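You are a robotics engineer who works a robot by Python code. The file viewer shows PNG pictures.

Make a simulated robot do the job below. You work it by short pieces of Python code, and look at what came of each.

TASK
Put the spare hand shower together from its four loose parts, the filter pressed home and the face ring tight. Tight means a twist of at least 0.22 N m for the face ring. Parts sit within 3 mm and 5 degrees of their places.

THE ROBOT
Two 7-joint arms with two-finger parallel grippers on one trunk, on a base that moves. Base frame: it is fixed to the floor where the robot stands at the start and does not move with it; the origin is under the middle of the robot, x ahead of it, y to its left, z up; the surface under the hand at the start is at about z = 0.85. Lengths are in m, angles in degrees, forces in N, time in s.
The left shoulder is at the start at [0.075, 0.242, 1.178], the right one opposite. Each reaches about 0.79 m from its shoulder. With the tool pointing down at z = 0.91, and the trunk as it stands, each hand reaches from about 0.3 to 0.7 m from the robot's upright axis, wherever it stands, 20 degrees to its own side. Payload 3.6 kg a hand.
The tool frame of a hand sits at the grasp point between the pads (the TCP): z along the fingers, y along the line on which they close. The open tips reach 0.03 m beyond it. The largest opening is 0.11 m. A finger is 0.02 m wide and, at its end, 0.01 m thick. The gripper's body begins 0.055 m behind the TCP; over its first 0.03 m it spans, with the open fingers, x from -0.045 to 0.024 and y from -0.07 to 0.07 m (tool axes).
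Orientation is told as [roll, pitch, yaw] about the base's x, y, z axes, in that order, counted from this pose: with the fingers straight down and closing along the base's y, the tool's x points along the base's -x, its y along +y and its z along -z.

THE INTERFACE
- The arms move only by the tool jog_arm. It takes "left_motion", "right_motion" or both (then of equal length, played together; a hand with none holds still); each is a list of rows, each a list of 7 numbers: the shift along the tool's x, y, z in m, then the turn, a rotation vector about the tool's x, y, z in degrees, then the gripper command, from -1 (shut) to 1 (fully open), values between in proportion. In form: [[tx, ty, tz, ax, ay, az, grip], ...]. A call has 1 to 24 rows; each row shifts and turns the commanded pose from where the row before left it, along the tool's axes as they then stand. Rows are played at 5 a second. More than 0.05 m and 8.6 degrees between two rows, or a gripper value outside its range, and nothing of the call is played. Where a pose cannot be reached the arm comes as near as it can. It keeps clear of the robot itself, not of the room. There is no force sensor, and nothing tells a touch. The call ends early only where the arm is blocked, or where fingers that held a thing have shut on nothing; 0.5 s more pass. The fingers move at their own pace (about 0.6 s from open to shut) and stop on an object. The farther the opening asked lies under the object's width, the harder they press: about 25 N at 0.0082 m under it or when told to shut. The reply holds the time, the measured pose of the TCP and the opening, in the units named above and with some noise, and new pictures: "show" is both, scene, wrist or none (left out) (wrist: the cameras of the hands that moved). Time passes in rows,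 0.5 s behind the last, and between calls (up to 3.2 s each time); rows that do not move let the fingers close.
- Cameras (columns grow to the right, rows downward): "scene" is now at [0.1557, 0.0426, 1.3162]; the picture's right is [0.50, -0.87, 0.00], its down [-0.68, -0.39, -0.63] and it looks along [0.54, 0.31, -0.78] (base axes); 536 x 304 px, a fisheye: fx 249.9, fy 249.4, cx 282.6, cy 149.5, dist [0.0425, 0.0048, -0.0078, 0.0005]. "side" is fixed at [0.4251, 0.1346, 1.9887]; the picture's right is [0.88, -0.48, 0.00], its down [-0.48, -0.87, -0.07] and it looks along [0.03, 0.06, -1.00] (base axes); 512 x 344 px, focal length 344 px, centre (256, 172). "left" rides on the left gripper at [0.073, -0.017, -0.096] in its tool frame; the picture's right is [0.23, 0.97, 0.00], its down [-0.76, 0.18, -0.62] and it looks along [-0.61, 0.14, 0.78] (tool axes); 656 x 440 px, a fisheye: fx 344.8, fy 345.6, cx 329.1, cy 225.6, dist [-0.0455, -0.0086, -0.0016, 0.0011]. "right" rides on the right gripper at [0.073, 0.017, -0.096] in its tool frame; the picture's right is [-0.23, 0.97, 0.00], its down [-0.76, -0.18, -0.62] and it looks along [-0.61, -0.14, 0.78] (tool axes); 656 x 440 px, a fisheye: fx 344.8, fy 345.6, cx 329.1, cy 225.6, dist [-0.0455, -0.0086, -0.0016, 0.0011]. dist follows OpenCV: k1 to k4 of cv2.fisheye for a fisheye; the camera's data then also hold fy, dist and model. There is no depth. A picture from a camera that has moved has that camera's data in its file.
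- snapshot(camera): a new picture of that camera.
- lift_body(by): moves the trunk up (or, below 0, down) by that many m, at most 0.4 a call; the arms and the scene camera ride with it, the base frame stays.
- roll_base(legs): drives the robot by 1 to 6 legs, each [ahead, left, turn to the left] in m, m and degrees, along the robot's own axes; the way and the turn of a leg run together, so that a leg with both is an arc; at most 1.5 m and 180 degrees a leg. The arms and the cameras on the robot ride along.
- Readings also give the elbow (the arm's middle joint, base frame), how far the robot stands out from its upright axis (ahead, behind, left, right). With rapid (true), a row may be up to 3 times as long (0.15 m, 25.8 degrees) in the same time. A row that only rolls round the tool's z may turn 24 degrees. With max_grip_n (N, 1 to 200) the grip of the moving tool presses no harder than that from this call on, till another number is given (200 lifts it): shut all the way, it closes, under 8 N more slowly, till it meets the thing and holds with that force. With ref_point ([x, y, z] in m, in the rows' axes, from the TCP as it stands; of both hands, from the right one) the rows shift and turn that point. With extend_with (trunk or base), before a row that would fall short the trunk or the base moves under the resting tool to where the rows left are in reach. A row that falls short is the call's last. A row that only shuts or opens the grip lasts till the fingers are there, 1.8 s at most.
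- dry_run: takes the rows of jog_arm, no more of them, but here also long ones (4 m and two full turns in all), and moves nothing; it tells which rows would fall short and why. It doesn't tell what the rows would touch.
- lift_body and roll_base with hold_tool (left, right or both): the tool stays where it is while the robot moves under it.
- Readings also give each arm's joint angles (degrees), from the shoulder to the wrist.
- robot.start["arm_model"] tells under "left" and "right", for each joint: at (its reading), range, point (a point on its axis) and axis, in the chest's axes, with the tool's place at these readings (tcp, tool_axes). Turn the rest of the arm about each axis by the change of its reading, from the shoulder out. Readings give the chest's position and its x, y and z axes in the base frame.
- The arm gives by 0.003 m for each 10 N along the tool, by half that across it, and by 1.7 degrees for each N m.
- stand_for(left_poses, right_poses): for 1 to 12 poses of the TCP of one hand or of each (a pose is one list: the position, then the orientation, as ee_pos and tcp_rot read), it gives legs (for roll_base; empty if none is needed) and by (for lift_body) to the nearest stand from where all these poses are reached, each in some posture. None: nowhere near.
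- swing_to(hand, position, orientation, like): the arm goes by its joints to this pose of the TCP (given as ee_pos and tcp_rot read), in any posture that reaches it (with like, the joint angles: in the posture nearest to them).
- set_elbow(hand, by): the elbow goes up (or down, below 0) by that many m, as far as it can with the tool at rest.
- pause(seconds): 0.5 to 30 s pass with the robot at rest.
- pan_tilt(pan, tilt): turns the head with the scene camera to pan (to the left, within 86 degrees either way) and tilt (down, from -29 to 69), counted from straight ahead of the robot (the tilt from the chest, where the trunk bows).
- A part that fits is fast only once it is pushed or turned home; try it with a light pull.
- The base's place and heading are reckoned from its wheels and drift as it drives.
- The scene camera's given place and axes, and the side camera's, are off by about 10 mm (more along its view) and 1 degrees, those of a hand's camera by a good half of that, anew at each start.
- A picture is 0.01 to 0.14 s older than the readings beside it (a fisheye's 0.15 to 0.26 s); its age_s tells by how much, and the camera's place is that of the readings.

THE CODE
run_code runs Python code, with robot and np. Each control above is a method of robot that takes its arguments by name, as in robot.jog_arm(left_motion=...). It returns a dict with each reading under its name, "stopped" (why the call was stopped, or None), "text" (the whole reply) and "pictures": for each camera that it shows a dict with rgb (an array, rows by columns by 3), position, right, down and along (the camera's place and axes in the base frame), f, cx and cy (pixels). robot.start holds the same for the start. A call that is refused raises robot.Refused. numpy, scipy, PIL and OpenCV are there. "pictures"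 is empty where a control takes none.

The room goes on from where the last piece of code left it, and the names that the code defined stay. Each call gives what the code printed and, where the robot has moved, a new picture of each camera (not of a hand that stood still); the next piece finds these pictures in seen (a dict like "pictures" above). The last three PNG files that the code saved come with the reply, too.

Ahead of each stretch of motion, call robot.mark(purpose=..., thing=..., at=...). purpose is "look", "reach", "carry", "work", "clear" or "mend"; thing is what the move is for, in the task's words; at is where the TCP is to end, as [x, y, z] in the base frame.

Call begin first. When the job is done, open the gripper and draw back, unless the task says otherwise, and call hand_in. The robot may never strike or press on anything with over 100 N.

Request:
begin()

```text
The code runs in /workdir/runs/start0.
time_s: 0.0
left_ee_pos: [0.3249, 0.3754, 1.1805]
left_tcp_rot: [0.0, -0.1, 0.2]
left_finger_gap: 0.1098
left_joint angles: [22.8, 129.2, 2.9, 122.1, 163.9, -102.2, 58.0]
left_elbow: [0.0538, 0.4814, 1.376]
right_ee_pos: [0.343, 0.059, 1.1769]
right_tcp_rot: [0.0, 0.2, 0.0]
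right_finger_gap: 0.1098
right_joint angles: [131.4, 3.2, -87.0, 95.9, -93.1, 111.0, -122.2]
right_elbow: [0.3386, -0.2314, 1.3472]
trunk travel left (down, up): [-0.294, 0.469]
robot x, y, heading: [0.002, 0.0022, -0.0]
stands out: [0.417, 0.27, 0.561, 0.302]
chest position: [0.0564, 0.0002, 1.1808]
chest axes: [[0.9881, 0.0, -0.1536], [0.0, 1.0, -0.0002], [0.1536, 0.0002, 0.9881]]
head pan, tilt: [29.7, 51.2]
at 0 s; pictures: scene, right, left, side
```

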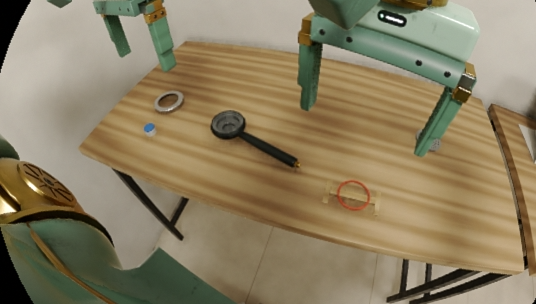

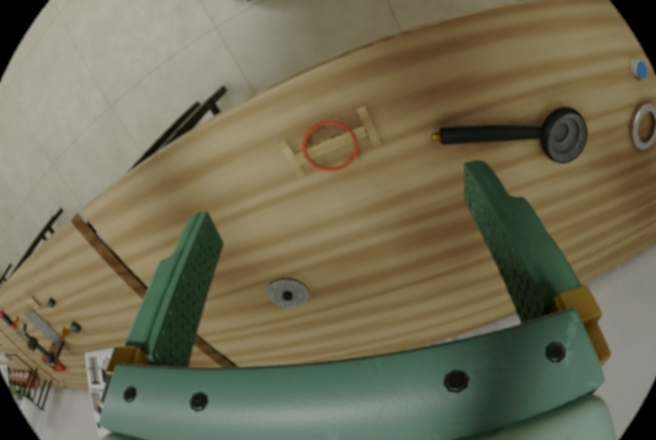

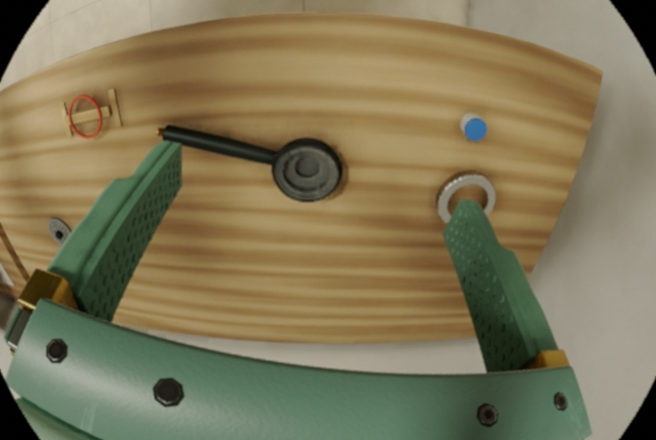

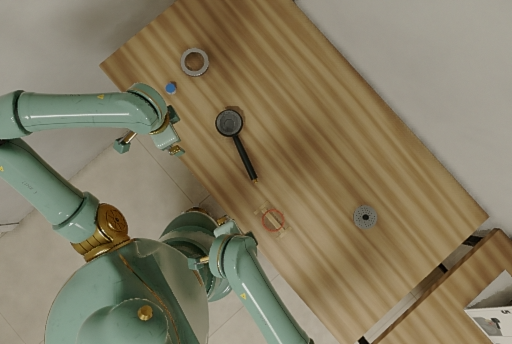

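```python
import numpy as np, cv2, json
from PIL import Image
S=robot.start
print({k:v for k,v in S.items() if k not in('pictures','text')})
for k,p in S['pictures'].items():
    print(k,{a:b for a,b in p.items() if a!='rgb'})
def crop(p,box,s,name):
    im=Image.fromarray(p['rgb'] if isinstance(p,dict) else p).crop(box)
    im=im.resize((int(im.width*s),int(im.height*s)),Image.BICUBIC); im.save(name); return im
P=S['pictures']
crop(P['left'],(140,90,520,250),3.5,'a.png')
crop(P['right'],(240,80,656,320),3.2,'b.png')
crop(P['side'],(140,30,400,250),4.5,'c.png')
```

```text
{'stopped': None, 'time_s': 0.0, 'left_ee_pos': [0.3249, 0.3754, 1.1805], 'left_tcp_rot': [0.0, -0.1, 0.2], 'left_finger_gap': 0.1098, 'left_joint angles': [22.8, 129.2, 2.9, 122.1, 163.9, -102.2, 58.0], 'left_elbow': [0.0538, 0.4814, 1.376], 'right_ee_pos': [0.343, 0.059, 1.1769], 'right_tcp_rot': [0.0, 0.2, 0.0], 'right_finger_gap': 0.1098, 'right_joint angles': [131.4, 3.2, -87.0, 95.9, -93.1, 111.0, -122.2], 'right_elbow': [0.3386, -0.2314, 1.3472], 'trunk travel left (down, up)': [-0.294, 0.469], 'robot x, y, heading': [0.002, 0.0022, -0.0], 'stands out': [0.417, 0.27, 0.561, 0.302], 'chest position': [0.0564, 0.0002, 1.1808], 'chest axes': [[0.9881, 0.0, -0.1536], [0.0, 1.0, -0.0002], [0.1536, 0.0002, 0.9881]], 'head pan, tilt': [29.7, 51.2], 'arm_model': {'left': {'at': [22.75, 129.22, 2.88, 122.1, 163.86, -102.24, 58.0], 'range': [[-66.0, 170.0], [-23.0, 147.0], [-147.0, 147.0], [2.0, 144.0], [-164.0, 164.0], [-164.0, 164.0], [-172.0, 172.0]], 'point': [[0.0195, 0.1734, 0.0002], [0.0195, 0.2415, 0.0003], [-0.0035, 0.314, 0.0548], [-0.0305, 0.4822, 0.1945], [0.0602, 0.4605, 0.2199], [0.2359, 0.3746, 0.2293], [0.2445, 0.3746, 0.175]], 'axis': [[0.0, -1.0, -0.0002], [0.922, 0.0, 0.3872], [0.2448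, -0.7746, -0.5831], [0.3458, 0.6317, -0.6938], [-0.8974, 0.4385, -0.0481], [-0.8024, -0.4599, 0.3802], [-0.1549, -0.0006, 0.9879]], 'slides': [False, False, False, False, False, False, False], 'tcp': [0.2654, 0.3747, 0.0416], 'tool_axes': [[-0.9879, -0.0011, -0.1549], [-0.0011, 1.0, 0.0004], [0.1549, 0.0006, -0.9879]]}, 'right': {'at': [131.4, 3.16, -87.0, 95.86, -93.13, 110.97, -122.17], 'range': [[-66.0, 170.0], [-23.0, 147.0], [-147.0, 147.0], [2.0, 144.0], [-164.0, 164.0], [-164.0, 164.0], [-172.0, 172.0]], 'point': [[0.0195, -0.1739, 0.0002], [0.0195, -0.2419, 0.0002], [0.0895, -0.2471, 0.062], [0.2533, -0.2301, 0.2085], [0.2686, -0.1368, 0.2286], [0.2549, 0.0585, 0.2302], [0.2633, 0.0586, 0.1758]], 'axis': [[0.0, -1.0, -0.0002], [0.6616, 0.0002, -0.7498], [0.7487, -0.0553, 0.6606], [-0.6629, -0.0524, 0.7469], [-0.0697, 0.9975, 0.0081], [-0.6481, 0.461, -0.6062], [0.1529, 0.0004, -0.9882]], 'slides': [False, False, False, False, False, False, False], 'tcp': [0.284, 0.0586, 0.0424], 'tool_axes': [[-0.9882, -0.0002, -0.1529], [-0.0003, 1.0, 0.0003], [0.1529, 0.0004, -0.9882]]}}}
scene {'position': array([0.1557, 0.0426, 1.3162]), 'right': array([ 0.4961, -0.8683,  0.    ]), 'down': array([-0.677 , -0.3868, -0.6262]), 'along': array([ 0.5437,  0.3107, -0.7797]), 'f': 249.9, 'cx': 282.6, 'cy': 149.5, 'fy': 249.4, 'dist': array([ 0.0425,  0.0048, -0.0078,  0.0005]), 'model': 'fisheye', 'age_s': 0.204}
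right {'position': array([0.2695, 0.076 , 1.2739]), 'right': array([ 0.2271,  0.9739, -0.0011]), 'down': array([ 0.7631, -0.1773,  0.6215]), 'along': array([ 0.6051, -0.142 , -0.7834]), 'f': 344.8, 'cx': 329.1, 'cy': 225.6, 'fy': 345.6, 'dist': array([-0.0455, -0.0086, -0.0016,  0.0011]), 'model': 'fisheye', 'age_s': 0.258}
left {'position': array([0.2521, 0.3586, 1.2771]), 'right': array([-2.290e-01,  9.734e-01, -6.000e-04]), 'down': array([0.7605, 0.1794, 0.624 ]), 'along': array([ 0.6075,  0.1425, -0.7814]), 'f': 344.8, 'cx': 329.1, 'cy': 225.6, 'fy': 345.6, 'dist': array([-0.0455, -0.0086, -0.0016,  0.0011]), 'model': 'fisheye', 'age_s': 0.221}
side {'position': array([0.4251, 0.1346, 1.9887]), 'right': array([ 0.8761, -0.4822,  0.    ]), 'down': array([-0.4811, -0.874 , -0.0681]), 'along': array([ 0.0328,  0.0597, -0.9977]), 'f': 344.3, 'cx': 256.0, 'cy': 172.0, 'age_s': 0.123}
at 0 s; pictures: a.png, b.png, c.png
```

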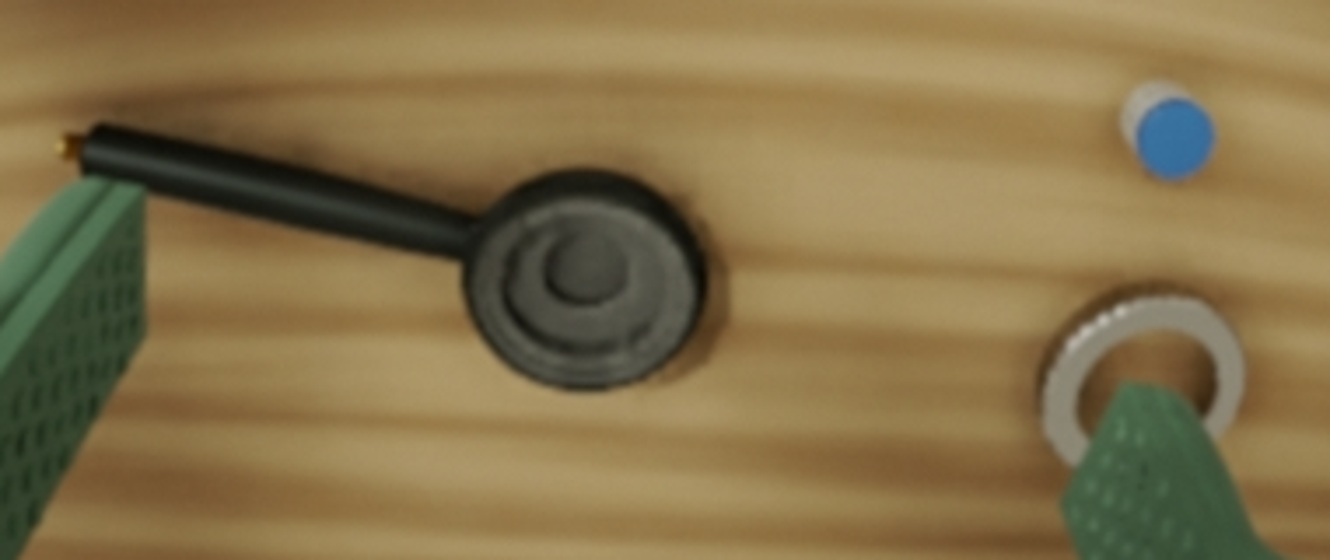

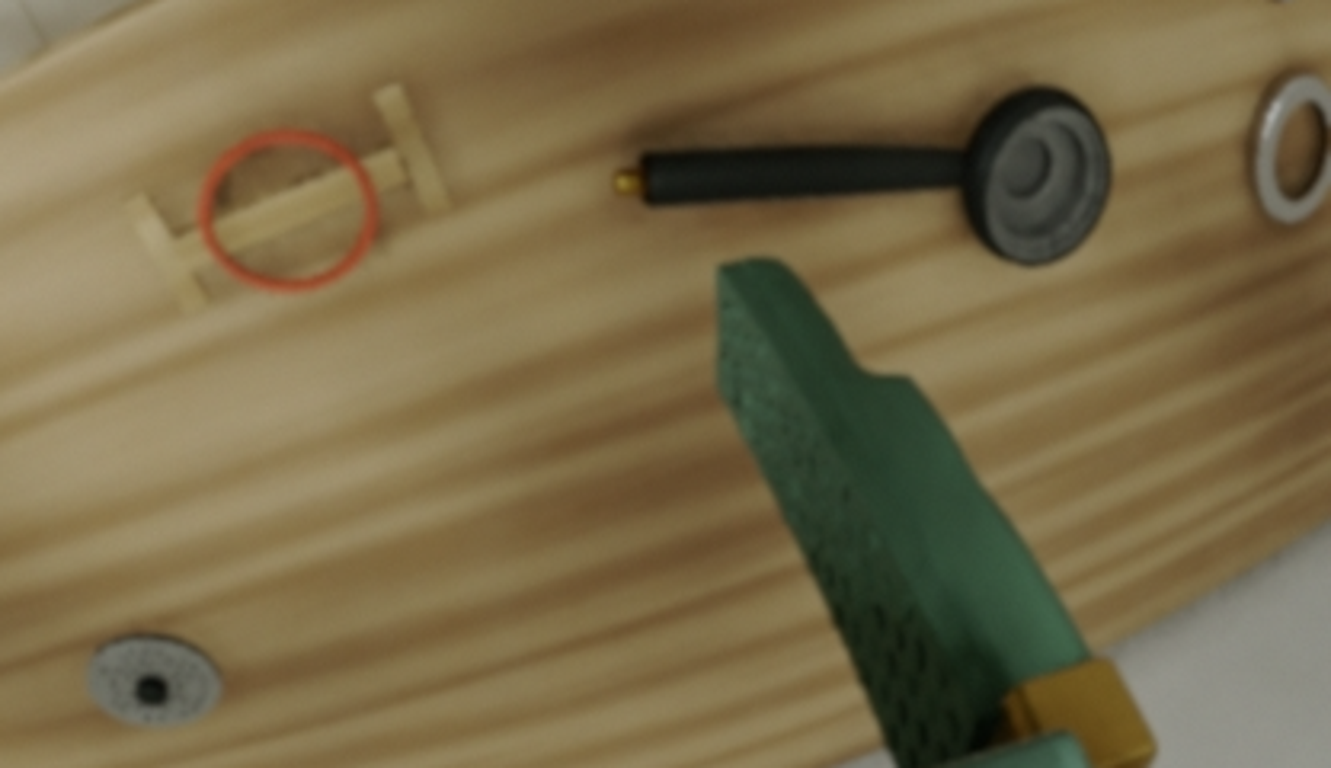

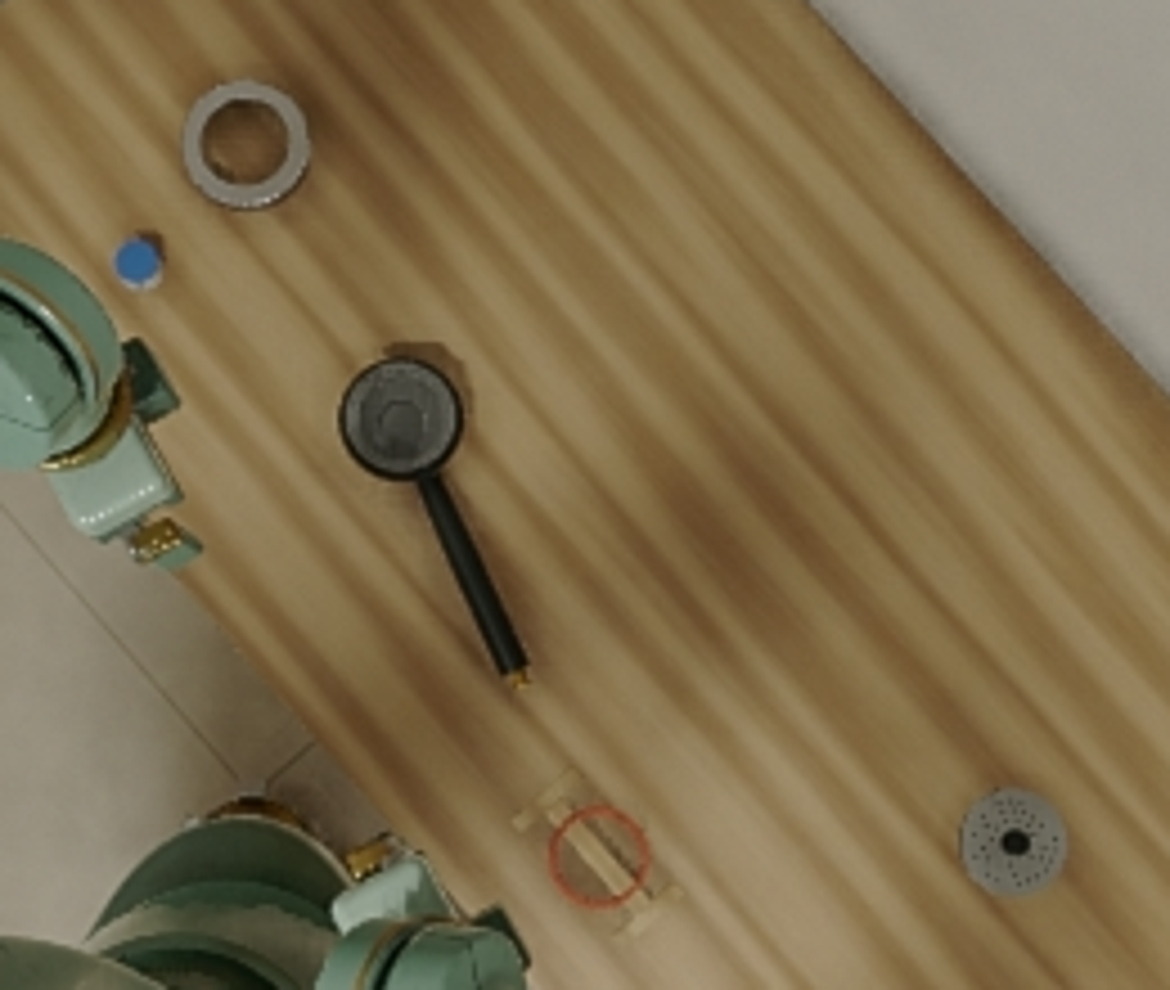

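```python
from scipy.spatial.transform import Rotation as Rot
from scipy.optimize import least_squares
def ray(p,u,v):
    x=(u-p['cx'])/p['f']; y=(v-p['cy'])/p.get('fy',p['f'])
    if p.get('model')=='fisheye':
        k=p['dist']; td=np.hypot(x,y); t=td
        for _ in range(20):
            t=td/(1+k[0]*t**2+k[1]*t**4+k[2]*t**6+k[3]*t**8)
        s=np.sin(t)/max(td,1e-9); d=np.array([x*s,y*s,np.cos(t)])
    else:
        d=np.array([x,y,1.]); d/=np.linalg.norm(d)
    return d[0]*np.array(p['right'])+d[1]*np.array(p['down'])+d[2]*np.array(p['along'])
def proj(p,X):
    X=np.atleast_2d(X)-p['position']
    x=X@p['right']; y=X@p['down']; z=X@p['along']
    if p.get('model')=='fisheye':
        k=p['dist']; r=np.hypot(x,y); t=np.arctan2(r,z)
        td=t*(1+k[0]*t**2+k[1]*t**4+k[2]*t**6+k[3]*t**8); s=td/np.maximum(r,1e-9)
        return np.c_[p['cx']+p['f']*x*s,p['cy']+p['fy']*y*s]
    return np.c_[p['cx']+p['f']*x/z,p['cy']+p['f']*y/z]
def onz(p,u,v,z):
    d=ray(p,u,v); return p['position']+d*(z-p['position'][2])/d[2]
def tri(obs):
    A=np.zeros((3,3));b=np.zeros(3)
    for p,u,v in obs:
        d=ray(p,u,v); M=np.eye(3)-np.outer(d,d); A+=M; b+=M@p['position']
    X=np.linalg.solve(A,b)
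    return X,[np.round(proj(p,X)[0]-[u,v],1) for p,u,v in obs]
def snap(cam,n=6):
    ims=[]
    for i in range(n):
        r=robot.snapshot(camera=cam); p=r['pictures'][cam]; ims.append(p['rgb'].astype(float))
    p=dict(p); p['f64']=np.mean(ims,0); p['rgb']=np.clip(p['f64']+.5,0,255).astype(np.uint8); p['r']={k:v for k,v in r.items() if k not in('pictures',)}
    return p
A0={c:snap(c) for c in ['scene','side','left','right']}
print(A0['left']['r'])
crop(A0['scene'],(130,80,400,220),5,'a.png')
def gam(p,g=0.6): return (255*(p['f64']/255)**g).astype(np.uint8)
crop(gam(A0['left']),(255,125,355,215),11,'b.png')
crop(gam(A0['right']),(520,90,620,180),11,'c.png')
```

```text
{'stopped': None, 'text': 'taken', 'taken': ''}
at 0 s; pictures: a.png, b.png, c.png
```

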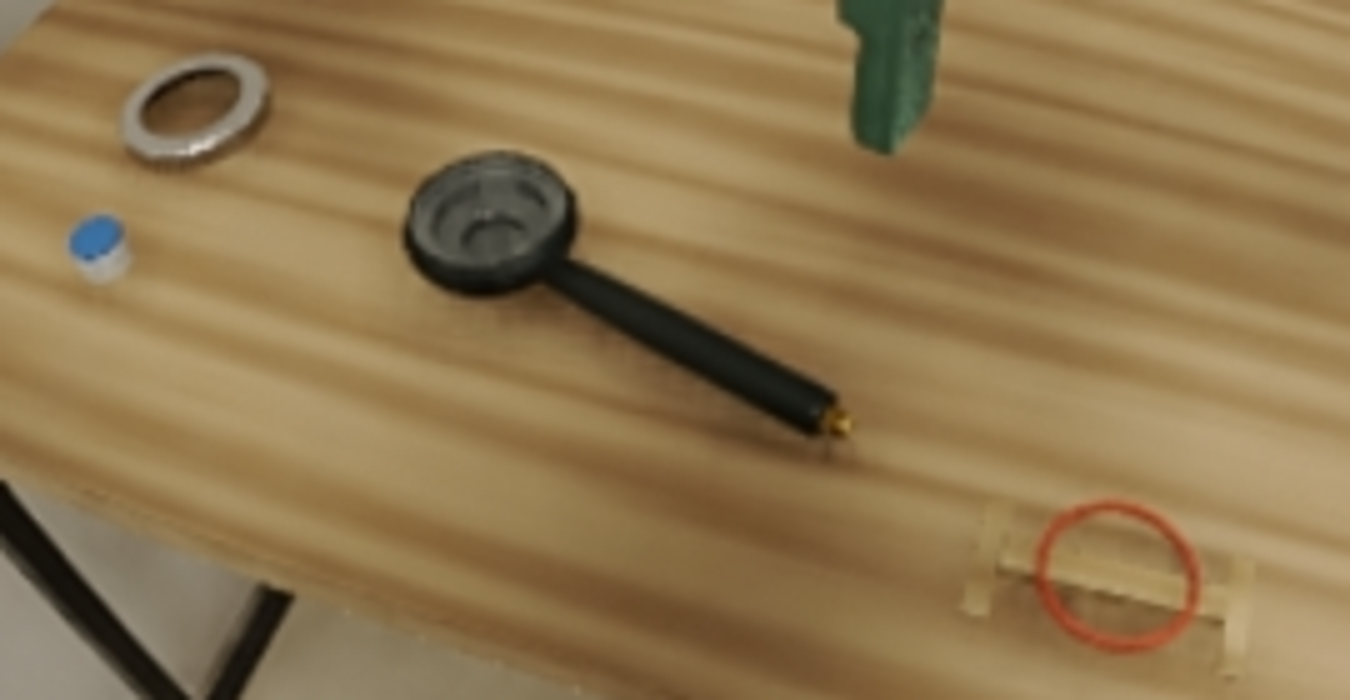

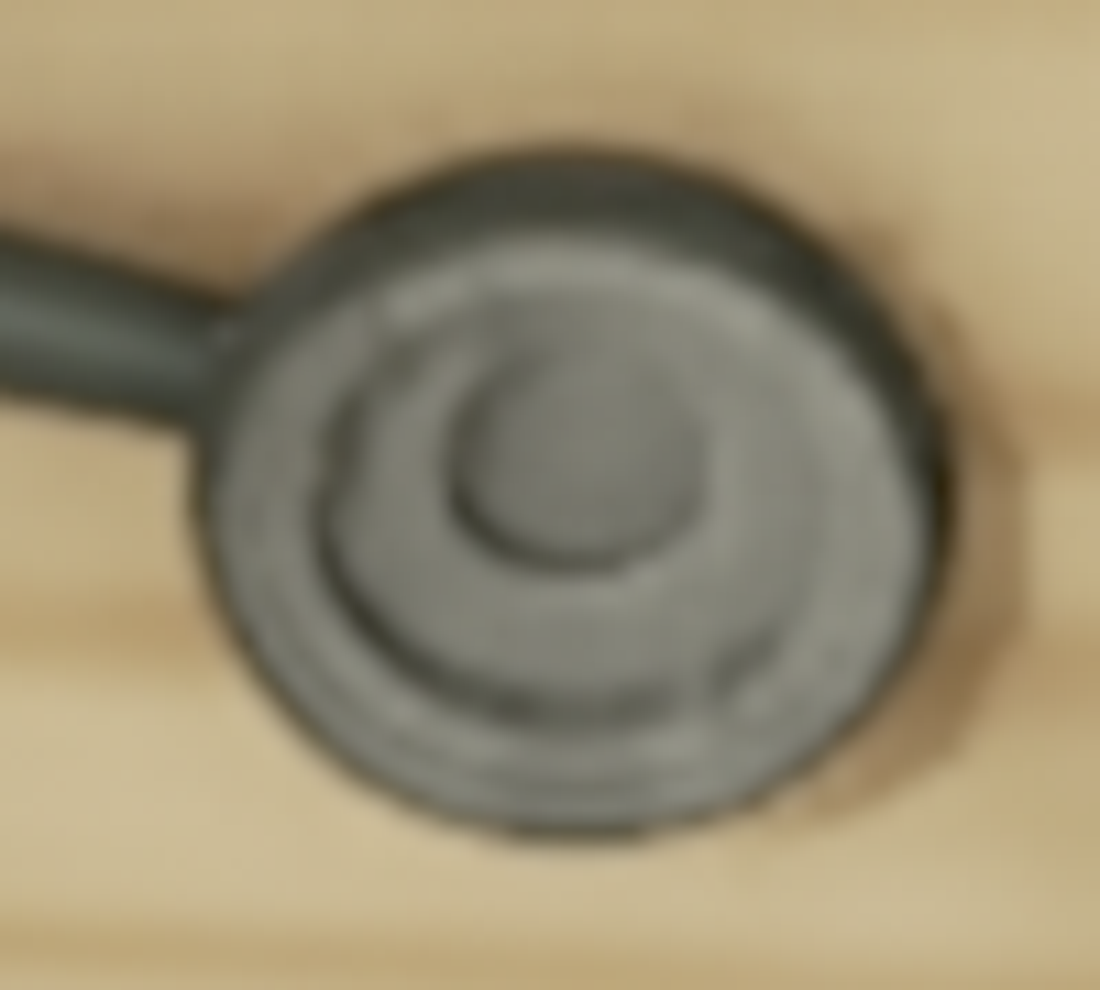

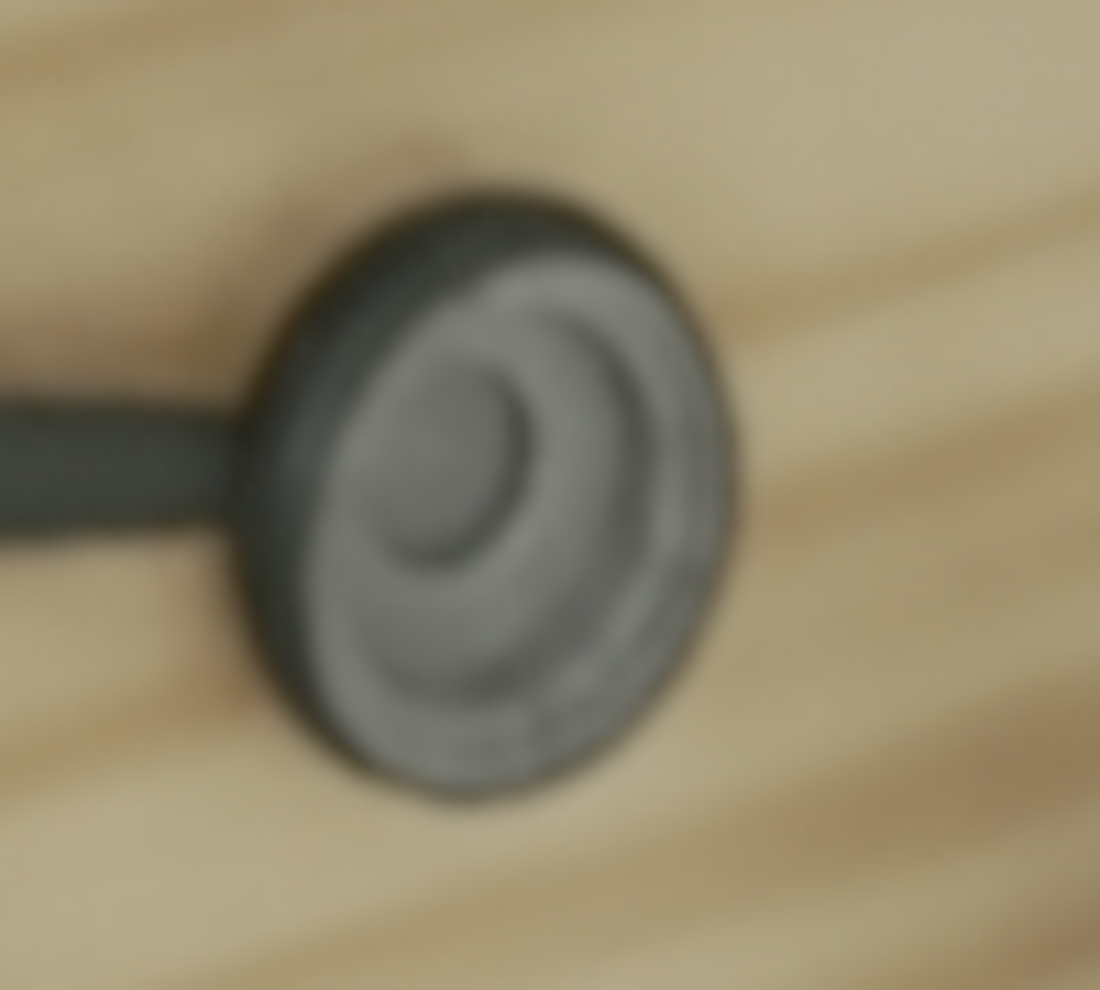

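```python
def tile(items,name,h=520):
    ims=[]
    for a,box in items:
        im=Image.fromarray(a['rgb'] if isinstance(a,dict) else a).crop(box); s=h/im.height
        ims.append(im.resize((int(im.width*s),h),Image.BICUBIC))
    W=sum(i.width for i in ims); o=Image.new('RGB',(W,h)); x=0
    for i in ims: o.paste(i,(x,0)); x+=i.width
    o.save(name)
tile([(A0['right'],(263,268,313,318)),(A0['side'],(345,197,385,237)),(A0['left'],(35,207,85,257))],'a.png',500)
tile([(A0['left'],(449,102,499,152)),(A0['scene'],(135,115,165,145)),(A0['right'],(616,49,656,89))],'b.png',500)
tile([(A0['right'],(275,95,395,195)),(A0['left'],(50,75,130,155))],'c.png',700)
```

```text
at 0 s; pictures: a.png, b.png, c.png
```

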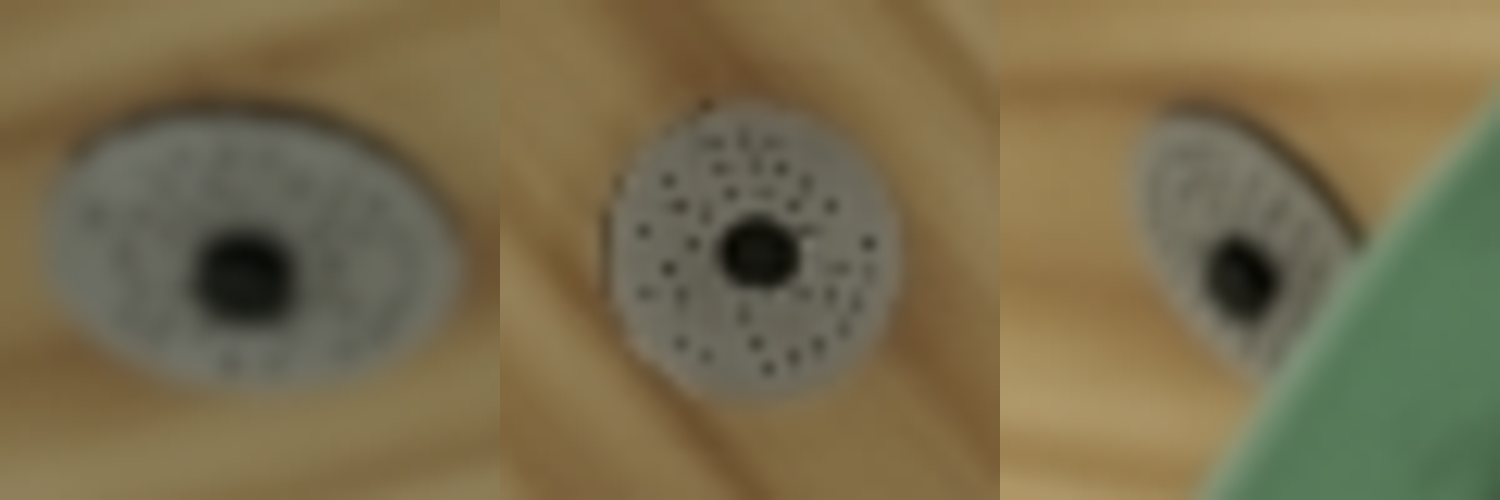

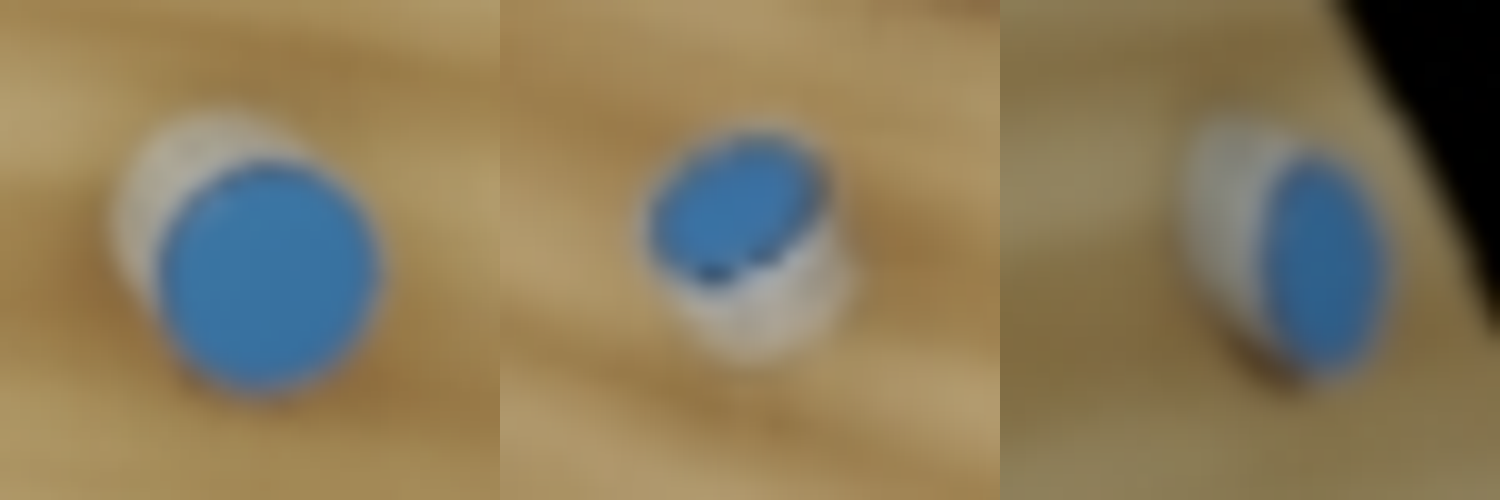

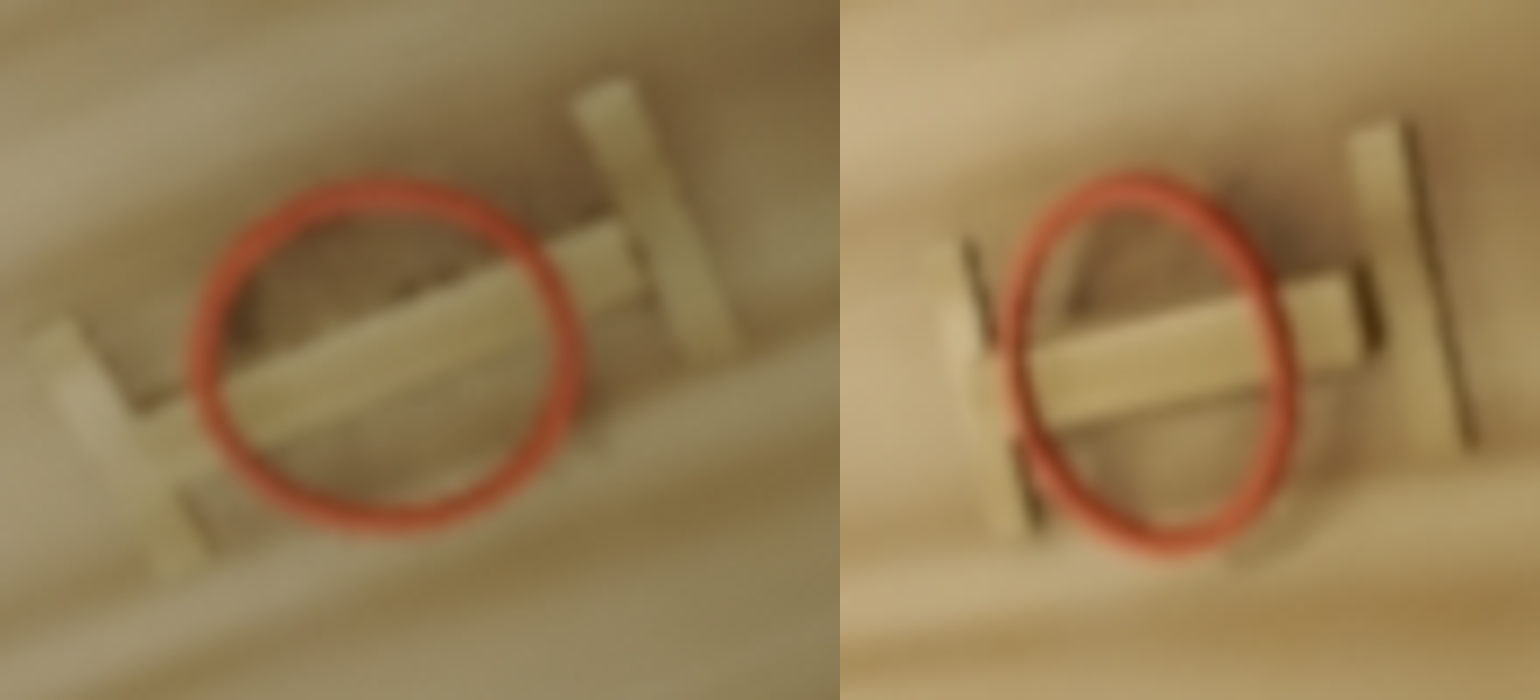

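```python
L,R,SC,SD=A0['left'],A0['right'],A0['scene'],A0['side']
pts={
'filter':[(L,449+26.8-.5,102+27.7-.5),(SC,135+(737-500)*.06-.5,115+208*.06-.5),(R,616+325*.08-.5,49+268*.08-.5),(SD,140+138/4.5-.5,30+261/4.5-.5)],
'seal':[(R,275+387/7-.5,95+356/7-.5),(L,50+(1149-840)/8.75-.5,75+364/8.75-.5),(SC,130+1118/5-.5,80+577/5-.5),(SD,140+599/4.5-.5,30+857/4.5-.5)],
'knob':[(R,263+24.4-.5,268+28.5-.5),(SD,345+259*.08-.5,197+253*.08-.5),(L,35+24.0-.5,207+28.3-.5)],
'head':[(L,255+572/11-.5,125+532/11-.5),(R,520+517/11-.5,90+524/11-.5),(SC,130+492/5-.5,80+211/5-.5),(SD,140+400/4.5-.5,30+418/4.5-.5)],
'ring':[(L,140+1143/3.5-.5,90+389/3.5-.5),(SC,130+195/5-.5,80+103/5-.5),(SD,140+245/4.5-.5,30+142/4.5-.5)],
'brass':[(L,140+62/3.5-.5,90+146/3.5-.5),(R,240+622/3.2-.5,80+183/3.2-.5),(SC,130+842/5-.5,80+425/5-.5),(SD,140+519/4.5-.5,30+682/4.5-.5)]}
for k,o in pts.items():
    X,res=tri(o); print(k,X.round(4),res)
    print('   ',[onz(p,u,v,X[2])[:2].round(4) for p,u,v in o])
    h=[q for q in o if q[0] is L or q[0] is R]
    if len(h)==2: print('   hand only',tri(h))
```

```text
filter [0.3601 0.5814 0.8727] [array([-1.8, -1.5]), array([ 0. , -2.7]), array([-0.3, -8.8]), array([ 3.4, -1.2])]
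    [array([0.3613, 0.585 ]), array([0.3532, 0.5728]), array([0.3764, 0.5826]), array([0.3483, 0.5833])]
   hand only (array([0.37117294, 0.59097636, 0.86413366]), [array([-1.3,  4.9]), array([-0.6, -4.1])])
seal [0.4377 0.0372 0.8828] [array([ 0. , -7.6]), array([ 0.2, -2.5]), array([ 1. , -4.7]), array([1.6, 0.5])]
    [array([0.448 , 0.0348]), array([0.4418, 0.0365]), array([0.4266, 0.0352]), array([0.434, 0.041])]
   hand only (array([0.44534593, 0.03481263, 0.88180773]), [array([-0.5, -2.1]), array([-0.3,  1.8])])
knob [ 0.6977 -0.0934  0.8913] [array([ 3.2, -1.3]), array([0.9, 0.4]), array([-1.6, -0.6])]
    [array([ 0.6999, -0.1   ]), array([ 0.6957, -0.0909]), array([ 0.6981, -0.0886])]
   hand only (array([ 0.71605286, -0.1065316 ,  0.87631427]), [array([ 0. , -0.3]), array([-0.1,  0.2])])
head [0.4703 0.3785 0.8915] [array([-1.1, -2.8]), array([ 1.6, -8.6]), array([-0.1, -3.3]), array([ 3.4, -0.1])]
    [array([0.4741, 0.3807]), array([0.4841, 0.3768]), array([0.4613, 0.371 ]), array([0.4605, 0.3837])]
   hand only (array([0.48369072, 0.38136942, 0.88355062]), [array([-0.6,  3.2]), array([-0.5, -2.9])])
ring [0.4663 0.622  0.8686] [array([ 0.6, -4.8]), array([-1.5, -1.5]), array([2.4, 0.1])]
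    [array([0.4745, 0.6252]), array([0.4634, 0.6114]), array([0.4594, 0.6262])]
brass [0.4495 0.1702 0.8838] [array([ 0.7, -2.7]), array([ 1.8, -8.9]), array([ 0.9, -4.6]), array([2.5, 1. ])]
    [array([0.4536, 0.1692]), array([0.4614, 0.1667]), array([0.4378, 0.1664]), array([0.4441, 0.177 ])]
   hand only (array([0.4590367 , 0.16702657, 0.8807768 ]), [array([-0.4,  2.5]), array([-0.5, -2.7])])
at 0 s; pictures: none, as the robot has not moved
```

```python
for uv in [(100,65),(190,171),(300,305),(333,343),(490,217),(293,0),(175,0)]:
    print(uv,onz(SD,*uv,0.85).round(3))
lp=[[0.365,0.585,0.89,0,0,0],[0.47,0.622,0.885,0,0,0],[0.475,0.38,0.91,0,0,0],[0.475,0.38,0.91,0,0,90],[0.475,0.38,0.91,0,0,-90]]
rp=[[0.44,0.036,0.90,0,0,100],[0.71,-0.10,0.885,0,0,0],[0.71,-0.10,0.97,0,0,0],[0.475,0.38,0.91,0,0,90],[0.46,0.22,0.89,0,0,85]]
r=robot.stand_for(left_poses=lp,right_poses=rp); print(r)
crop(SD,(0,0,512,344),2.6,'a.png'); crop(SC,(0,0,536,304),2.6,'b.png')
```

```text
(100, 65) [0.175 0.776 0.85 ]
(190, 171) [0.272 0.311 0.85 ]
(300, 305) [ 0.379 -0.243  0.85 ]
(333, 343) [ 0.414 -0.398  0.85 ]
(490, 217) [ 1.065 -0.298  0.85 ]
(293, 0) [0.859 0.66  0.85 ]
(175, 0) [0.504 0.855 0.85 ]
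{'stopped': None, 'text': 'legs: [[0.225, 0.15, 0.0], [0.0, 0.0, 15.0]]\nby: 0.1', 'legs': [[0.225, 0.15, 0.0], [0.0, 0.0, 15.0]], 'by': 0.1, 'pictures': {}}
at 0 s; pictures: scene, side, a.png, b.png
```

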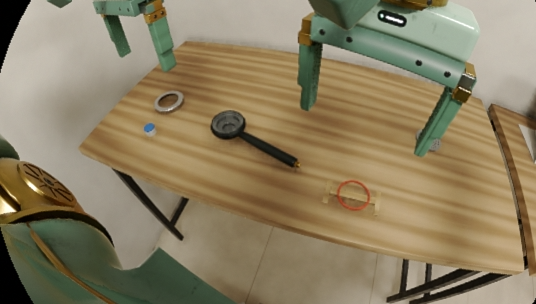

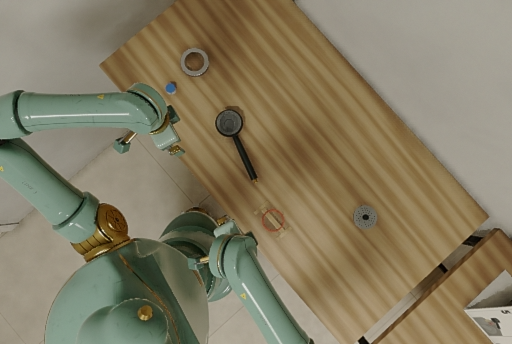

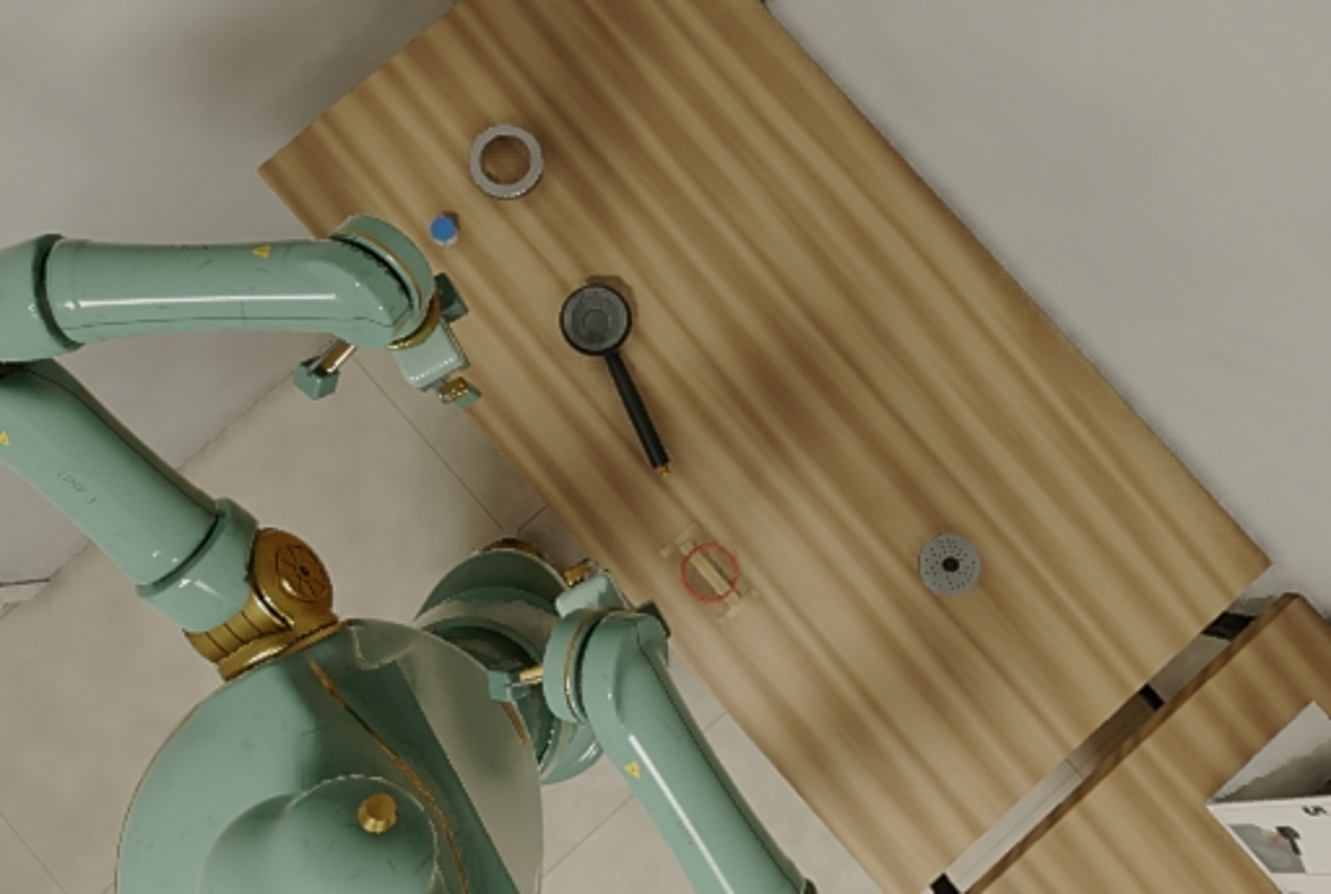

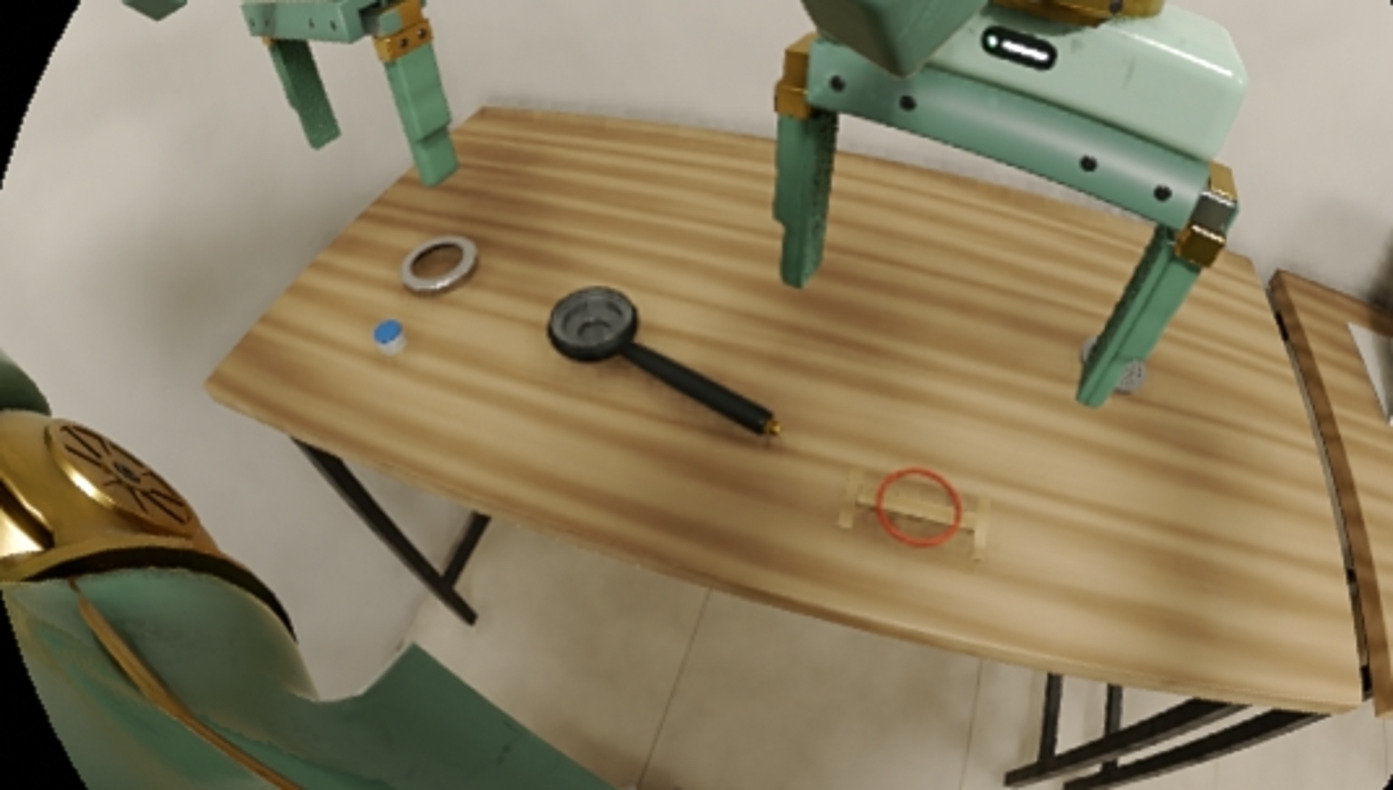

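```python
AM=S['arm_model']
R0=np.array([[-1,0,0],[0,1,0],[0,0,-1.]])
def Rof(rpy): return Rot.from_euler('xyz',rpy,degrees=True).as_matrix()@R0
def rpyof(Rm): return Rot.from_matrix(Rm@R0.T).as_euler('xyz',degrees=True)
def fk(h,q,full=False):
    m=AM[h]; Rr=np.eye(3); t=np.zeros(3); pts=[]
    for i in range(7):
        a=np.array(m['axis'][i]); a/=np.linalg.norm(a); p=np.array(m['point'][i])
        pts.append(Rr@p+t)
        Ri=Rot.from_rotvec(a*np.radians(q[i]-m['at'][i])).as_matrix()
        t=Rr@(p-Ri@p)+t; Rr=Rr@Ri
    o=(Rr@np.array(m['tcp'])+t, Rr@np.array(m['tool_axes']).T)
    return o+(pts,) if full else o
def chest(r): return np.array(r['chest position']),np.array(r['chest axes']).T
cp,cR=chest(S)
for h in('left','right'):
    p,Rm=fk(h,S[h+'_joint angles']); print(cp+cR@p,rpyof(cR@Rm))
def ik(h,pos,Rm,ch,q0,w=0.002):
    cp,cR=ch; pt=cR.T@(np.array(pos)-cp); Rt=cR.T@Rm
    rg=np.array(AM[h]['range']); q0=np.clip(q0,rg[:,0]+1.01,rg[:,1]-1.01)
    def f(q):
        p,Rr=fk(h,q); return np.r_[(p-pt)*1000,Rot.from_matrix(Rr@Rt.T).as_rotvec()*57.3*3,w*(q-q0)]
    s=least_squares(f,q0,bounds=(rg[:,0]+1,rg[:,1]-1),max_nfev=60)
    return s.x,np.linalg.norm(s.fun[:6])
def chest_at(x,y,hd):
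    Rz=Rot.from_euler('z',hd,degrees=True).as_matrix()
    return np.array([x,y,0])+Rz@cp, Rz@cR
def follow(h,ch,q,poses,n=6):
    p,Rm=fk(h,q); p=ch[0]+ch[1]@p; e=rpyof(ch[1]@Rm)
    for P_ in poses:
        mx=0
        for s in np.linspace(0,1,n+1)[1:]:
            q,err=ik(h,p+(np.array(P_[:3])-p)*s,Rof(e+(np.array(P_[3:])-e)*s),ch,np.array(q,float),0.02); mx=max(mx,err)
        p=np.array(P_[:3]); e=np.array(P_[3:],float)
        print(h,P_,q.round(0),round(mx,1),'elbow',(ch[0]+ch[1]@fk(h,q,True)[2][3]).round(2))
    return q
hd=11.3; u0,v0=0.08,0.14
bx,by=u0*np.cos(np.radians(hd))-v0*np.sin(np.radians(hd)),u0*np.sin(np.radians(hd))+v0*np.cos(np.radians(hd)); print(bx,by)
ch=chest_at(bx,by,hd)
follow('left',ch,S['left_joint angles'],[[0.365,0.585,0.89,0,0,0],[0.475,0.38,0.91,0,0,0],[0.47,0.622,0.885,0,0,60],[0.475,0.38,0.92,0,0,120],[0.475,0.38,0.92,0,0,0],[0.475,0.38,0.92,0,0,-150]])
follow('right',ch,S['right_joint angles'],[[0.44,0.036,0.90,0,0,101],[0.475,0.38,0.92,0,0,101],[0.71,-0.10,0.885,0,0,20],[0.475,0.38,0.92,0,0,80],[0.46,0.22,0.89,0,-25,85]]);
```

```text
[0.32507032 0.37461888 1.18131178] [-0.05967031 -0.14160834  0.06836807]
[0.34340157 0.05851    1.17906569] [-0.01417447  0.08218612  0.02922077]
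0.05101671248977656 0.15296174373592725
left [0.365, 0.585, 0.89, 0, 0, 0] [-42. 120.  19. 120. 107. -59.  52.] 0.0 elbow [0.17 0.69 1.26]
left [0.475, 0.38, 0.91, 0, 0, 0] [-65. 146.  56. 111. 113. -68.  79.] 18.1 elbow [0.31 0.61 1.24]
left [0.47, 0.622, 0.885, 0, 0, 60] [-63. 127.  43.  92. 120. -69.  98.] 0.0 elbow [0.23 0.68 1.22]
left [0.475, 0.38, 0.92, 0, 0, 120] [-60. 146.  47. 105. 129. -57. 171.] 47.1 elbow [0.3  0.61 1.26]
left [0.475, 0.38, 0.92, 0, 0, 0] [-65. 146.  58. 111. 114. -71.  80.] 21.2 elbow [0.31 0.61 1.24]
left [0.475, 0.38, 0.92, 0, 0, -150] [-65. 146.  58. 111. 114. -71. -70.] 14.8 elbow [0.31 0.61 1.24]
right [0.44, 0.036, 0.9, 0, 0, 101] [ 128.   27. -146.  137. -126.   54. -171.] 31.1 elbow [ 0.45 -0.14  1.3 ]
right [0.475, 0.38, 0.92, 0, 0, 101] [ 124.  -20. -132.   88.  -90.   43. -171.] 63.4 elbow [0.41 0.11 1.28]
right [0.71, -0.1, 0.885, 0, 0, 20] [ 114.   39. -141.   76.  -90.   60. -171.] 45.4 elbow [ 0.45 -0.2   1.22]
right [0.475, 0.38, 0.92, 0, 0, 80] [ 115.  -17. -123.   78.  -90.   62. -171.] 37.8 elbow [0.43 0.1  1.25]
right [0.46, 0.22, 0.89, 0, -25, 85] [ 116.   17. -132.  116. -116.   31. -155.] 25.2 elbow [ 0.48 -0.08  1.25]
at 0 s; pictures: none, as the robot has not moved
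```

```python
def ike(h,pos,Rm,ch,q0,ez):
    cp,cR=ch; pt=cR.T@(np.array(pos)-cp); Rt=cR.T@Rm
    rg=np.array(AM[h]['range']).copy(); rg[6]=[-400,400]; q0=np.clip(q0,rg[:,0]+1.01,rg[:,1]-1.01)
    def f(q):
        p,Rr,pts=fk(h,q,True); return np.r_[(p-pt)*1000,Rot.from_matrix(Rr@Rt.T).as_rotvec()*57.3*3,((cp+cR@pts[3])[2]-ez)*30]
    s=least_squares(f,q0,bounds=(rg[:,0]+1,rg[:,1]-1),max_nfev=40)
    return s.x,np.linalg.norm(s.fun[:6]),(cp+cR@fk(h,s.x,True)[2][3])
for h,ps,seeds in [('left',[[0.365,0.585,0.89],[0.475,0.38,0.92],[0.47,0.622,0.885]],[[20,60,-40,100,120,-90,0],[20,60,-40,100,30,90,-100]]),
  ('right',[[0.44,0.036,0.90],[0.475,0.38,0.92],[0.71,-0.10,0.885]],[[60,30,-60,100,-100,100,-100],[60,30,-60,100,-30,-90,0]])]:
    for p in ps:
        for sd in seeds:
            for ez in (1.05,1.15,1.25):
                best=None
                for sg in (1,-1):
                    s_=np.array(sd,float); s_[2]*=sg
                    o=ike(h,p,Rof([0,0,0]),ch,s_,ez)
                    if best is None or o[1]+abs(o[2][2]-ez)*30<best[1]+abs(best[2][2]-ez)*30: best=o
                print(h,p,best[0].round(0),round(best[1],1),best[2].round(2))
```

```text
left [0.365, 0.585, 0.89] [  29.   65.  -26.  120.  109. -122.   69.] 0.0 [0.1  0.69 1.05]
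left [0.365, 0.585, 0.89] [ 83.  76. -92. 120. 106. -92.  61.] 0.0 [0.12 0.71 1.15]
left [0.365, 0.585, 0.89] [ 129.   68. -146.  120.  106.  -72.   56.] 0.0 [0.14 0.71 1.22]
left [0.365, 0.585, 0.89] [-64. 107.  50. 120. 105. -80.  58.] 0.1 [0.13 0.71 1.19]
left [0.365, 0.585, 0.89] [-54. 110.  39. 120. 105. -74.  56.] 0.6 [0.14 0.71 1.21]
left [0.365, 0.585, 0.89] [-43. 118.  23. 120. 106. -63.  53.] 0.0 [0.16 0.7  1.25]
left [0.475, 0.38, 0.92] [  69.   32.  -65.  107.  116. -131.  103.] 0.0 [0.29 0.6  1.05]
left [0.475, 0.38, 0.92] [ 93.  36. -96. 107. 114. -99.  91.] 0.0 [0.31 0.61 1.15]
left [0.475, 0.38, 0.92] [ 117.   28. -126.  107.  118.  -71.   80.] 0.0 [0.32 0.58 1.25]
left [0.475, 0.38, 0.92] [  69.   32.  -65.  107. -160.  131. -173.] 0.0 [0.29 0.6  1.05]
left [0.475, 0.38, 0.92] [  93.   36.  -96.  107. -127.   99. -150.] 0.0 [0.31 0.61 1.15]
left [0.475, 0.38, 0.92] [ 117.   28. -126.  107. -101.   71. -139.] 0.0 [0.32 0.58 1.25]
left [0.47, 0.622, 0.885] [  54.   53.  -44.   92.  106. -120.   56.] 0.0 [0.19 0.67 1.05]
left [0.47, 0.622, 0.885] [ 91.  61. -98.  92. 112. -90.  47.] 0.0 [0.2  0.69 1.15]
left [0.47, 0.622, 0.885] [ 122.   49. -146.   92.  124.  -62.   34.] 0.0 [0.24 0.67 1.24]
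left [0.47, 0.622, 0.885] [ 66. -22.  62.  92.  75. 129.  64.] 0.1 [0.35 0.36 1.03]
left [0.47, 0.622, 0.885] [-65. 125.  47.  92. 119. -71.  39.] 0.0 [0.22 0.68 1.21]
left [0.47, 0.622, 0.885] [-56. 133.  30.  92. 126. -59.  32.] 0.0 [0.24 0.66 1.25]
right [0.44, 0.036, 0.9] [  61.   49.  -67.  131. -156.  125. -137.] 0.0 [ 0.4  -0.25  1.05]
right [0.44, 0.036, 0.9] [  93.   51. -103.  131. -133.   95. -115.] 0.0 [ 0.43 -0.25  1.15]
right [0.44, 0.036, 0.9] [ 120.   40. -134.  131. -116.   67. -100.] 0.0 [ 0.45 -0.21  1.25]
right [0.44, 0.036, 0.9] [   6.  -22.   -5.  137.   43. -163.   68.] 47.6 [0.16 0.05 0.89]
right [0.44, 0.036, 0.9] [   6.  -22.   -5.  137.   43. -163.   68.] 47.6 [0.16 0.05 0.89]
right [0.44, 0.036, 0.9] [   6.  -22.   -5.  137.   43. -163.   68.] 47.6 [0.16 0.05 0.89]
right [0.475, 0.38, 0.92] [  77.  -17.  -73.   61. -163.  123. -139.] 0.0 [0.42 0.1  1.08]
right [0.475, 0.38, 0.92] [  94.  -15.  -98.   61. -121.   99. -122.] 0.0 [0.44 0.1  1.15]
right [0.475, 0.38, 0.92] [ 112.  -22. -125.   61.  -78.   74. -118.] 0.1 [0.42 0.12 1.23]
right [0.475, 0.38, 0.92] [  69.  -20.  -61.   61.   95. -135.  128.] 0.0 [0.4  0.11 1.05]
right [0.475, 0.38, 0.92] [ 94. -15. -98.  61. 119. -99. 119.] 0.0 [0.44 0.1  1.15]
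right [0.475, 0.38, 0.92] [ 111.  -21. -123.   61.  141.  -76.  105.] 0.1 [0.42 0.12 1.22]
right [0.71, -0.1, 0.885] [  67.   37.  -46.   60. -163.  119. -197.] 0.0 [ 0.44 -0.19  1.06]
right [0.71, -0.1, 0.885] [  94.   43. -102.   60. -111.   89. -177.] 0.0 [ 0.45 -0.21  1.15]
right [0.71, -0.1, 0.885] [ 112.   33. -146.   60.  -69.   67. -177.] 0.2 [ 0.47 -0.17  1.22]
right [0.71, -0.1, 0.885] [  72.  -10.   56.   60.  -10. -122.   14.] 0.0 [0.45 0.02 1.05]
right [0.71, -0.1, 0.885] [  83.  -14.   81.   60.  -41. -105.   -1.] 0.4 [0.46 0.04 1.1 ]
right [0.71, -0.1, 0.885] [ 90. -15.  94.  60. -56. -96.  -6.] 0.2 [0.46 0.04 1.13]
at 0 s; pictures: none, as the robot has not moved
```

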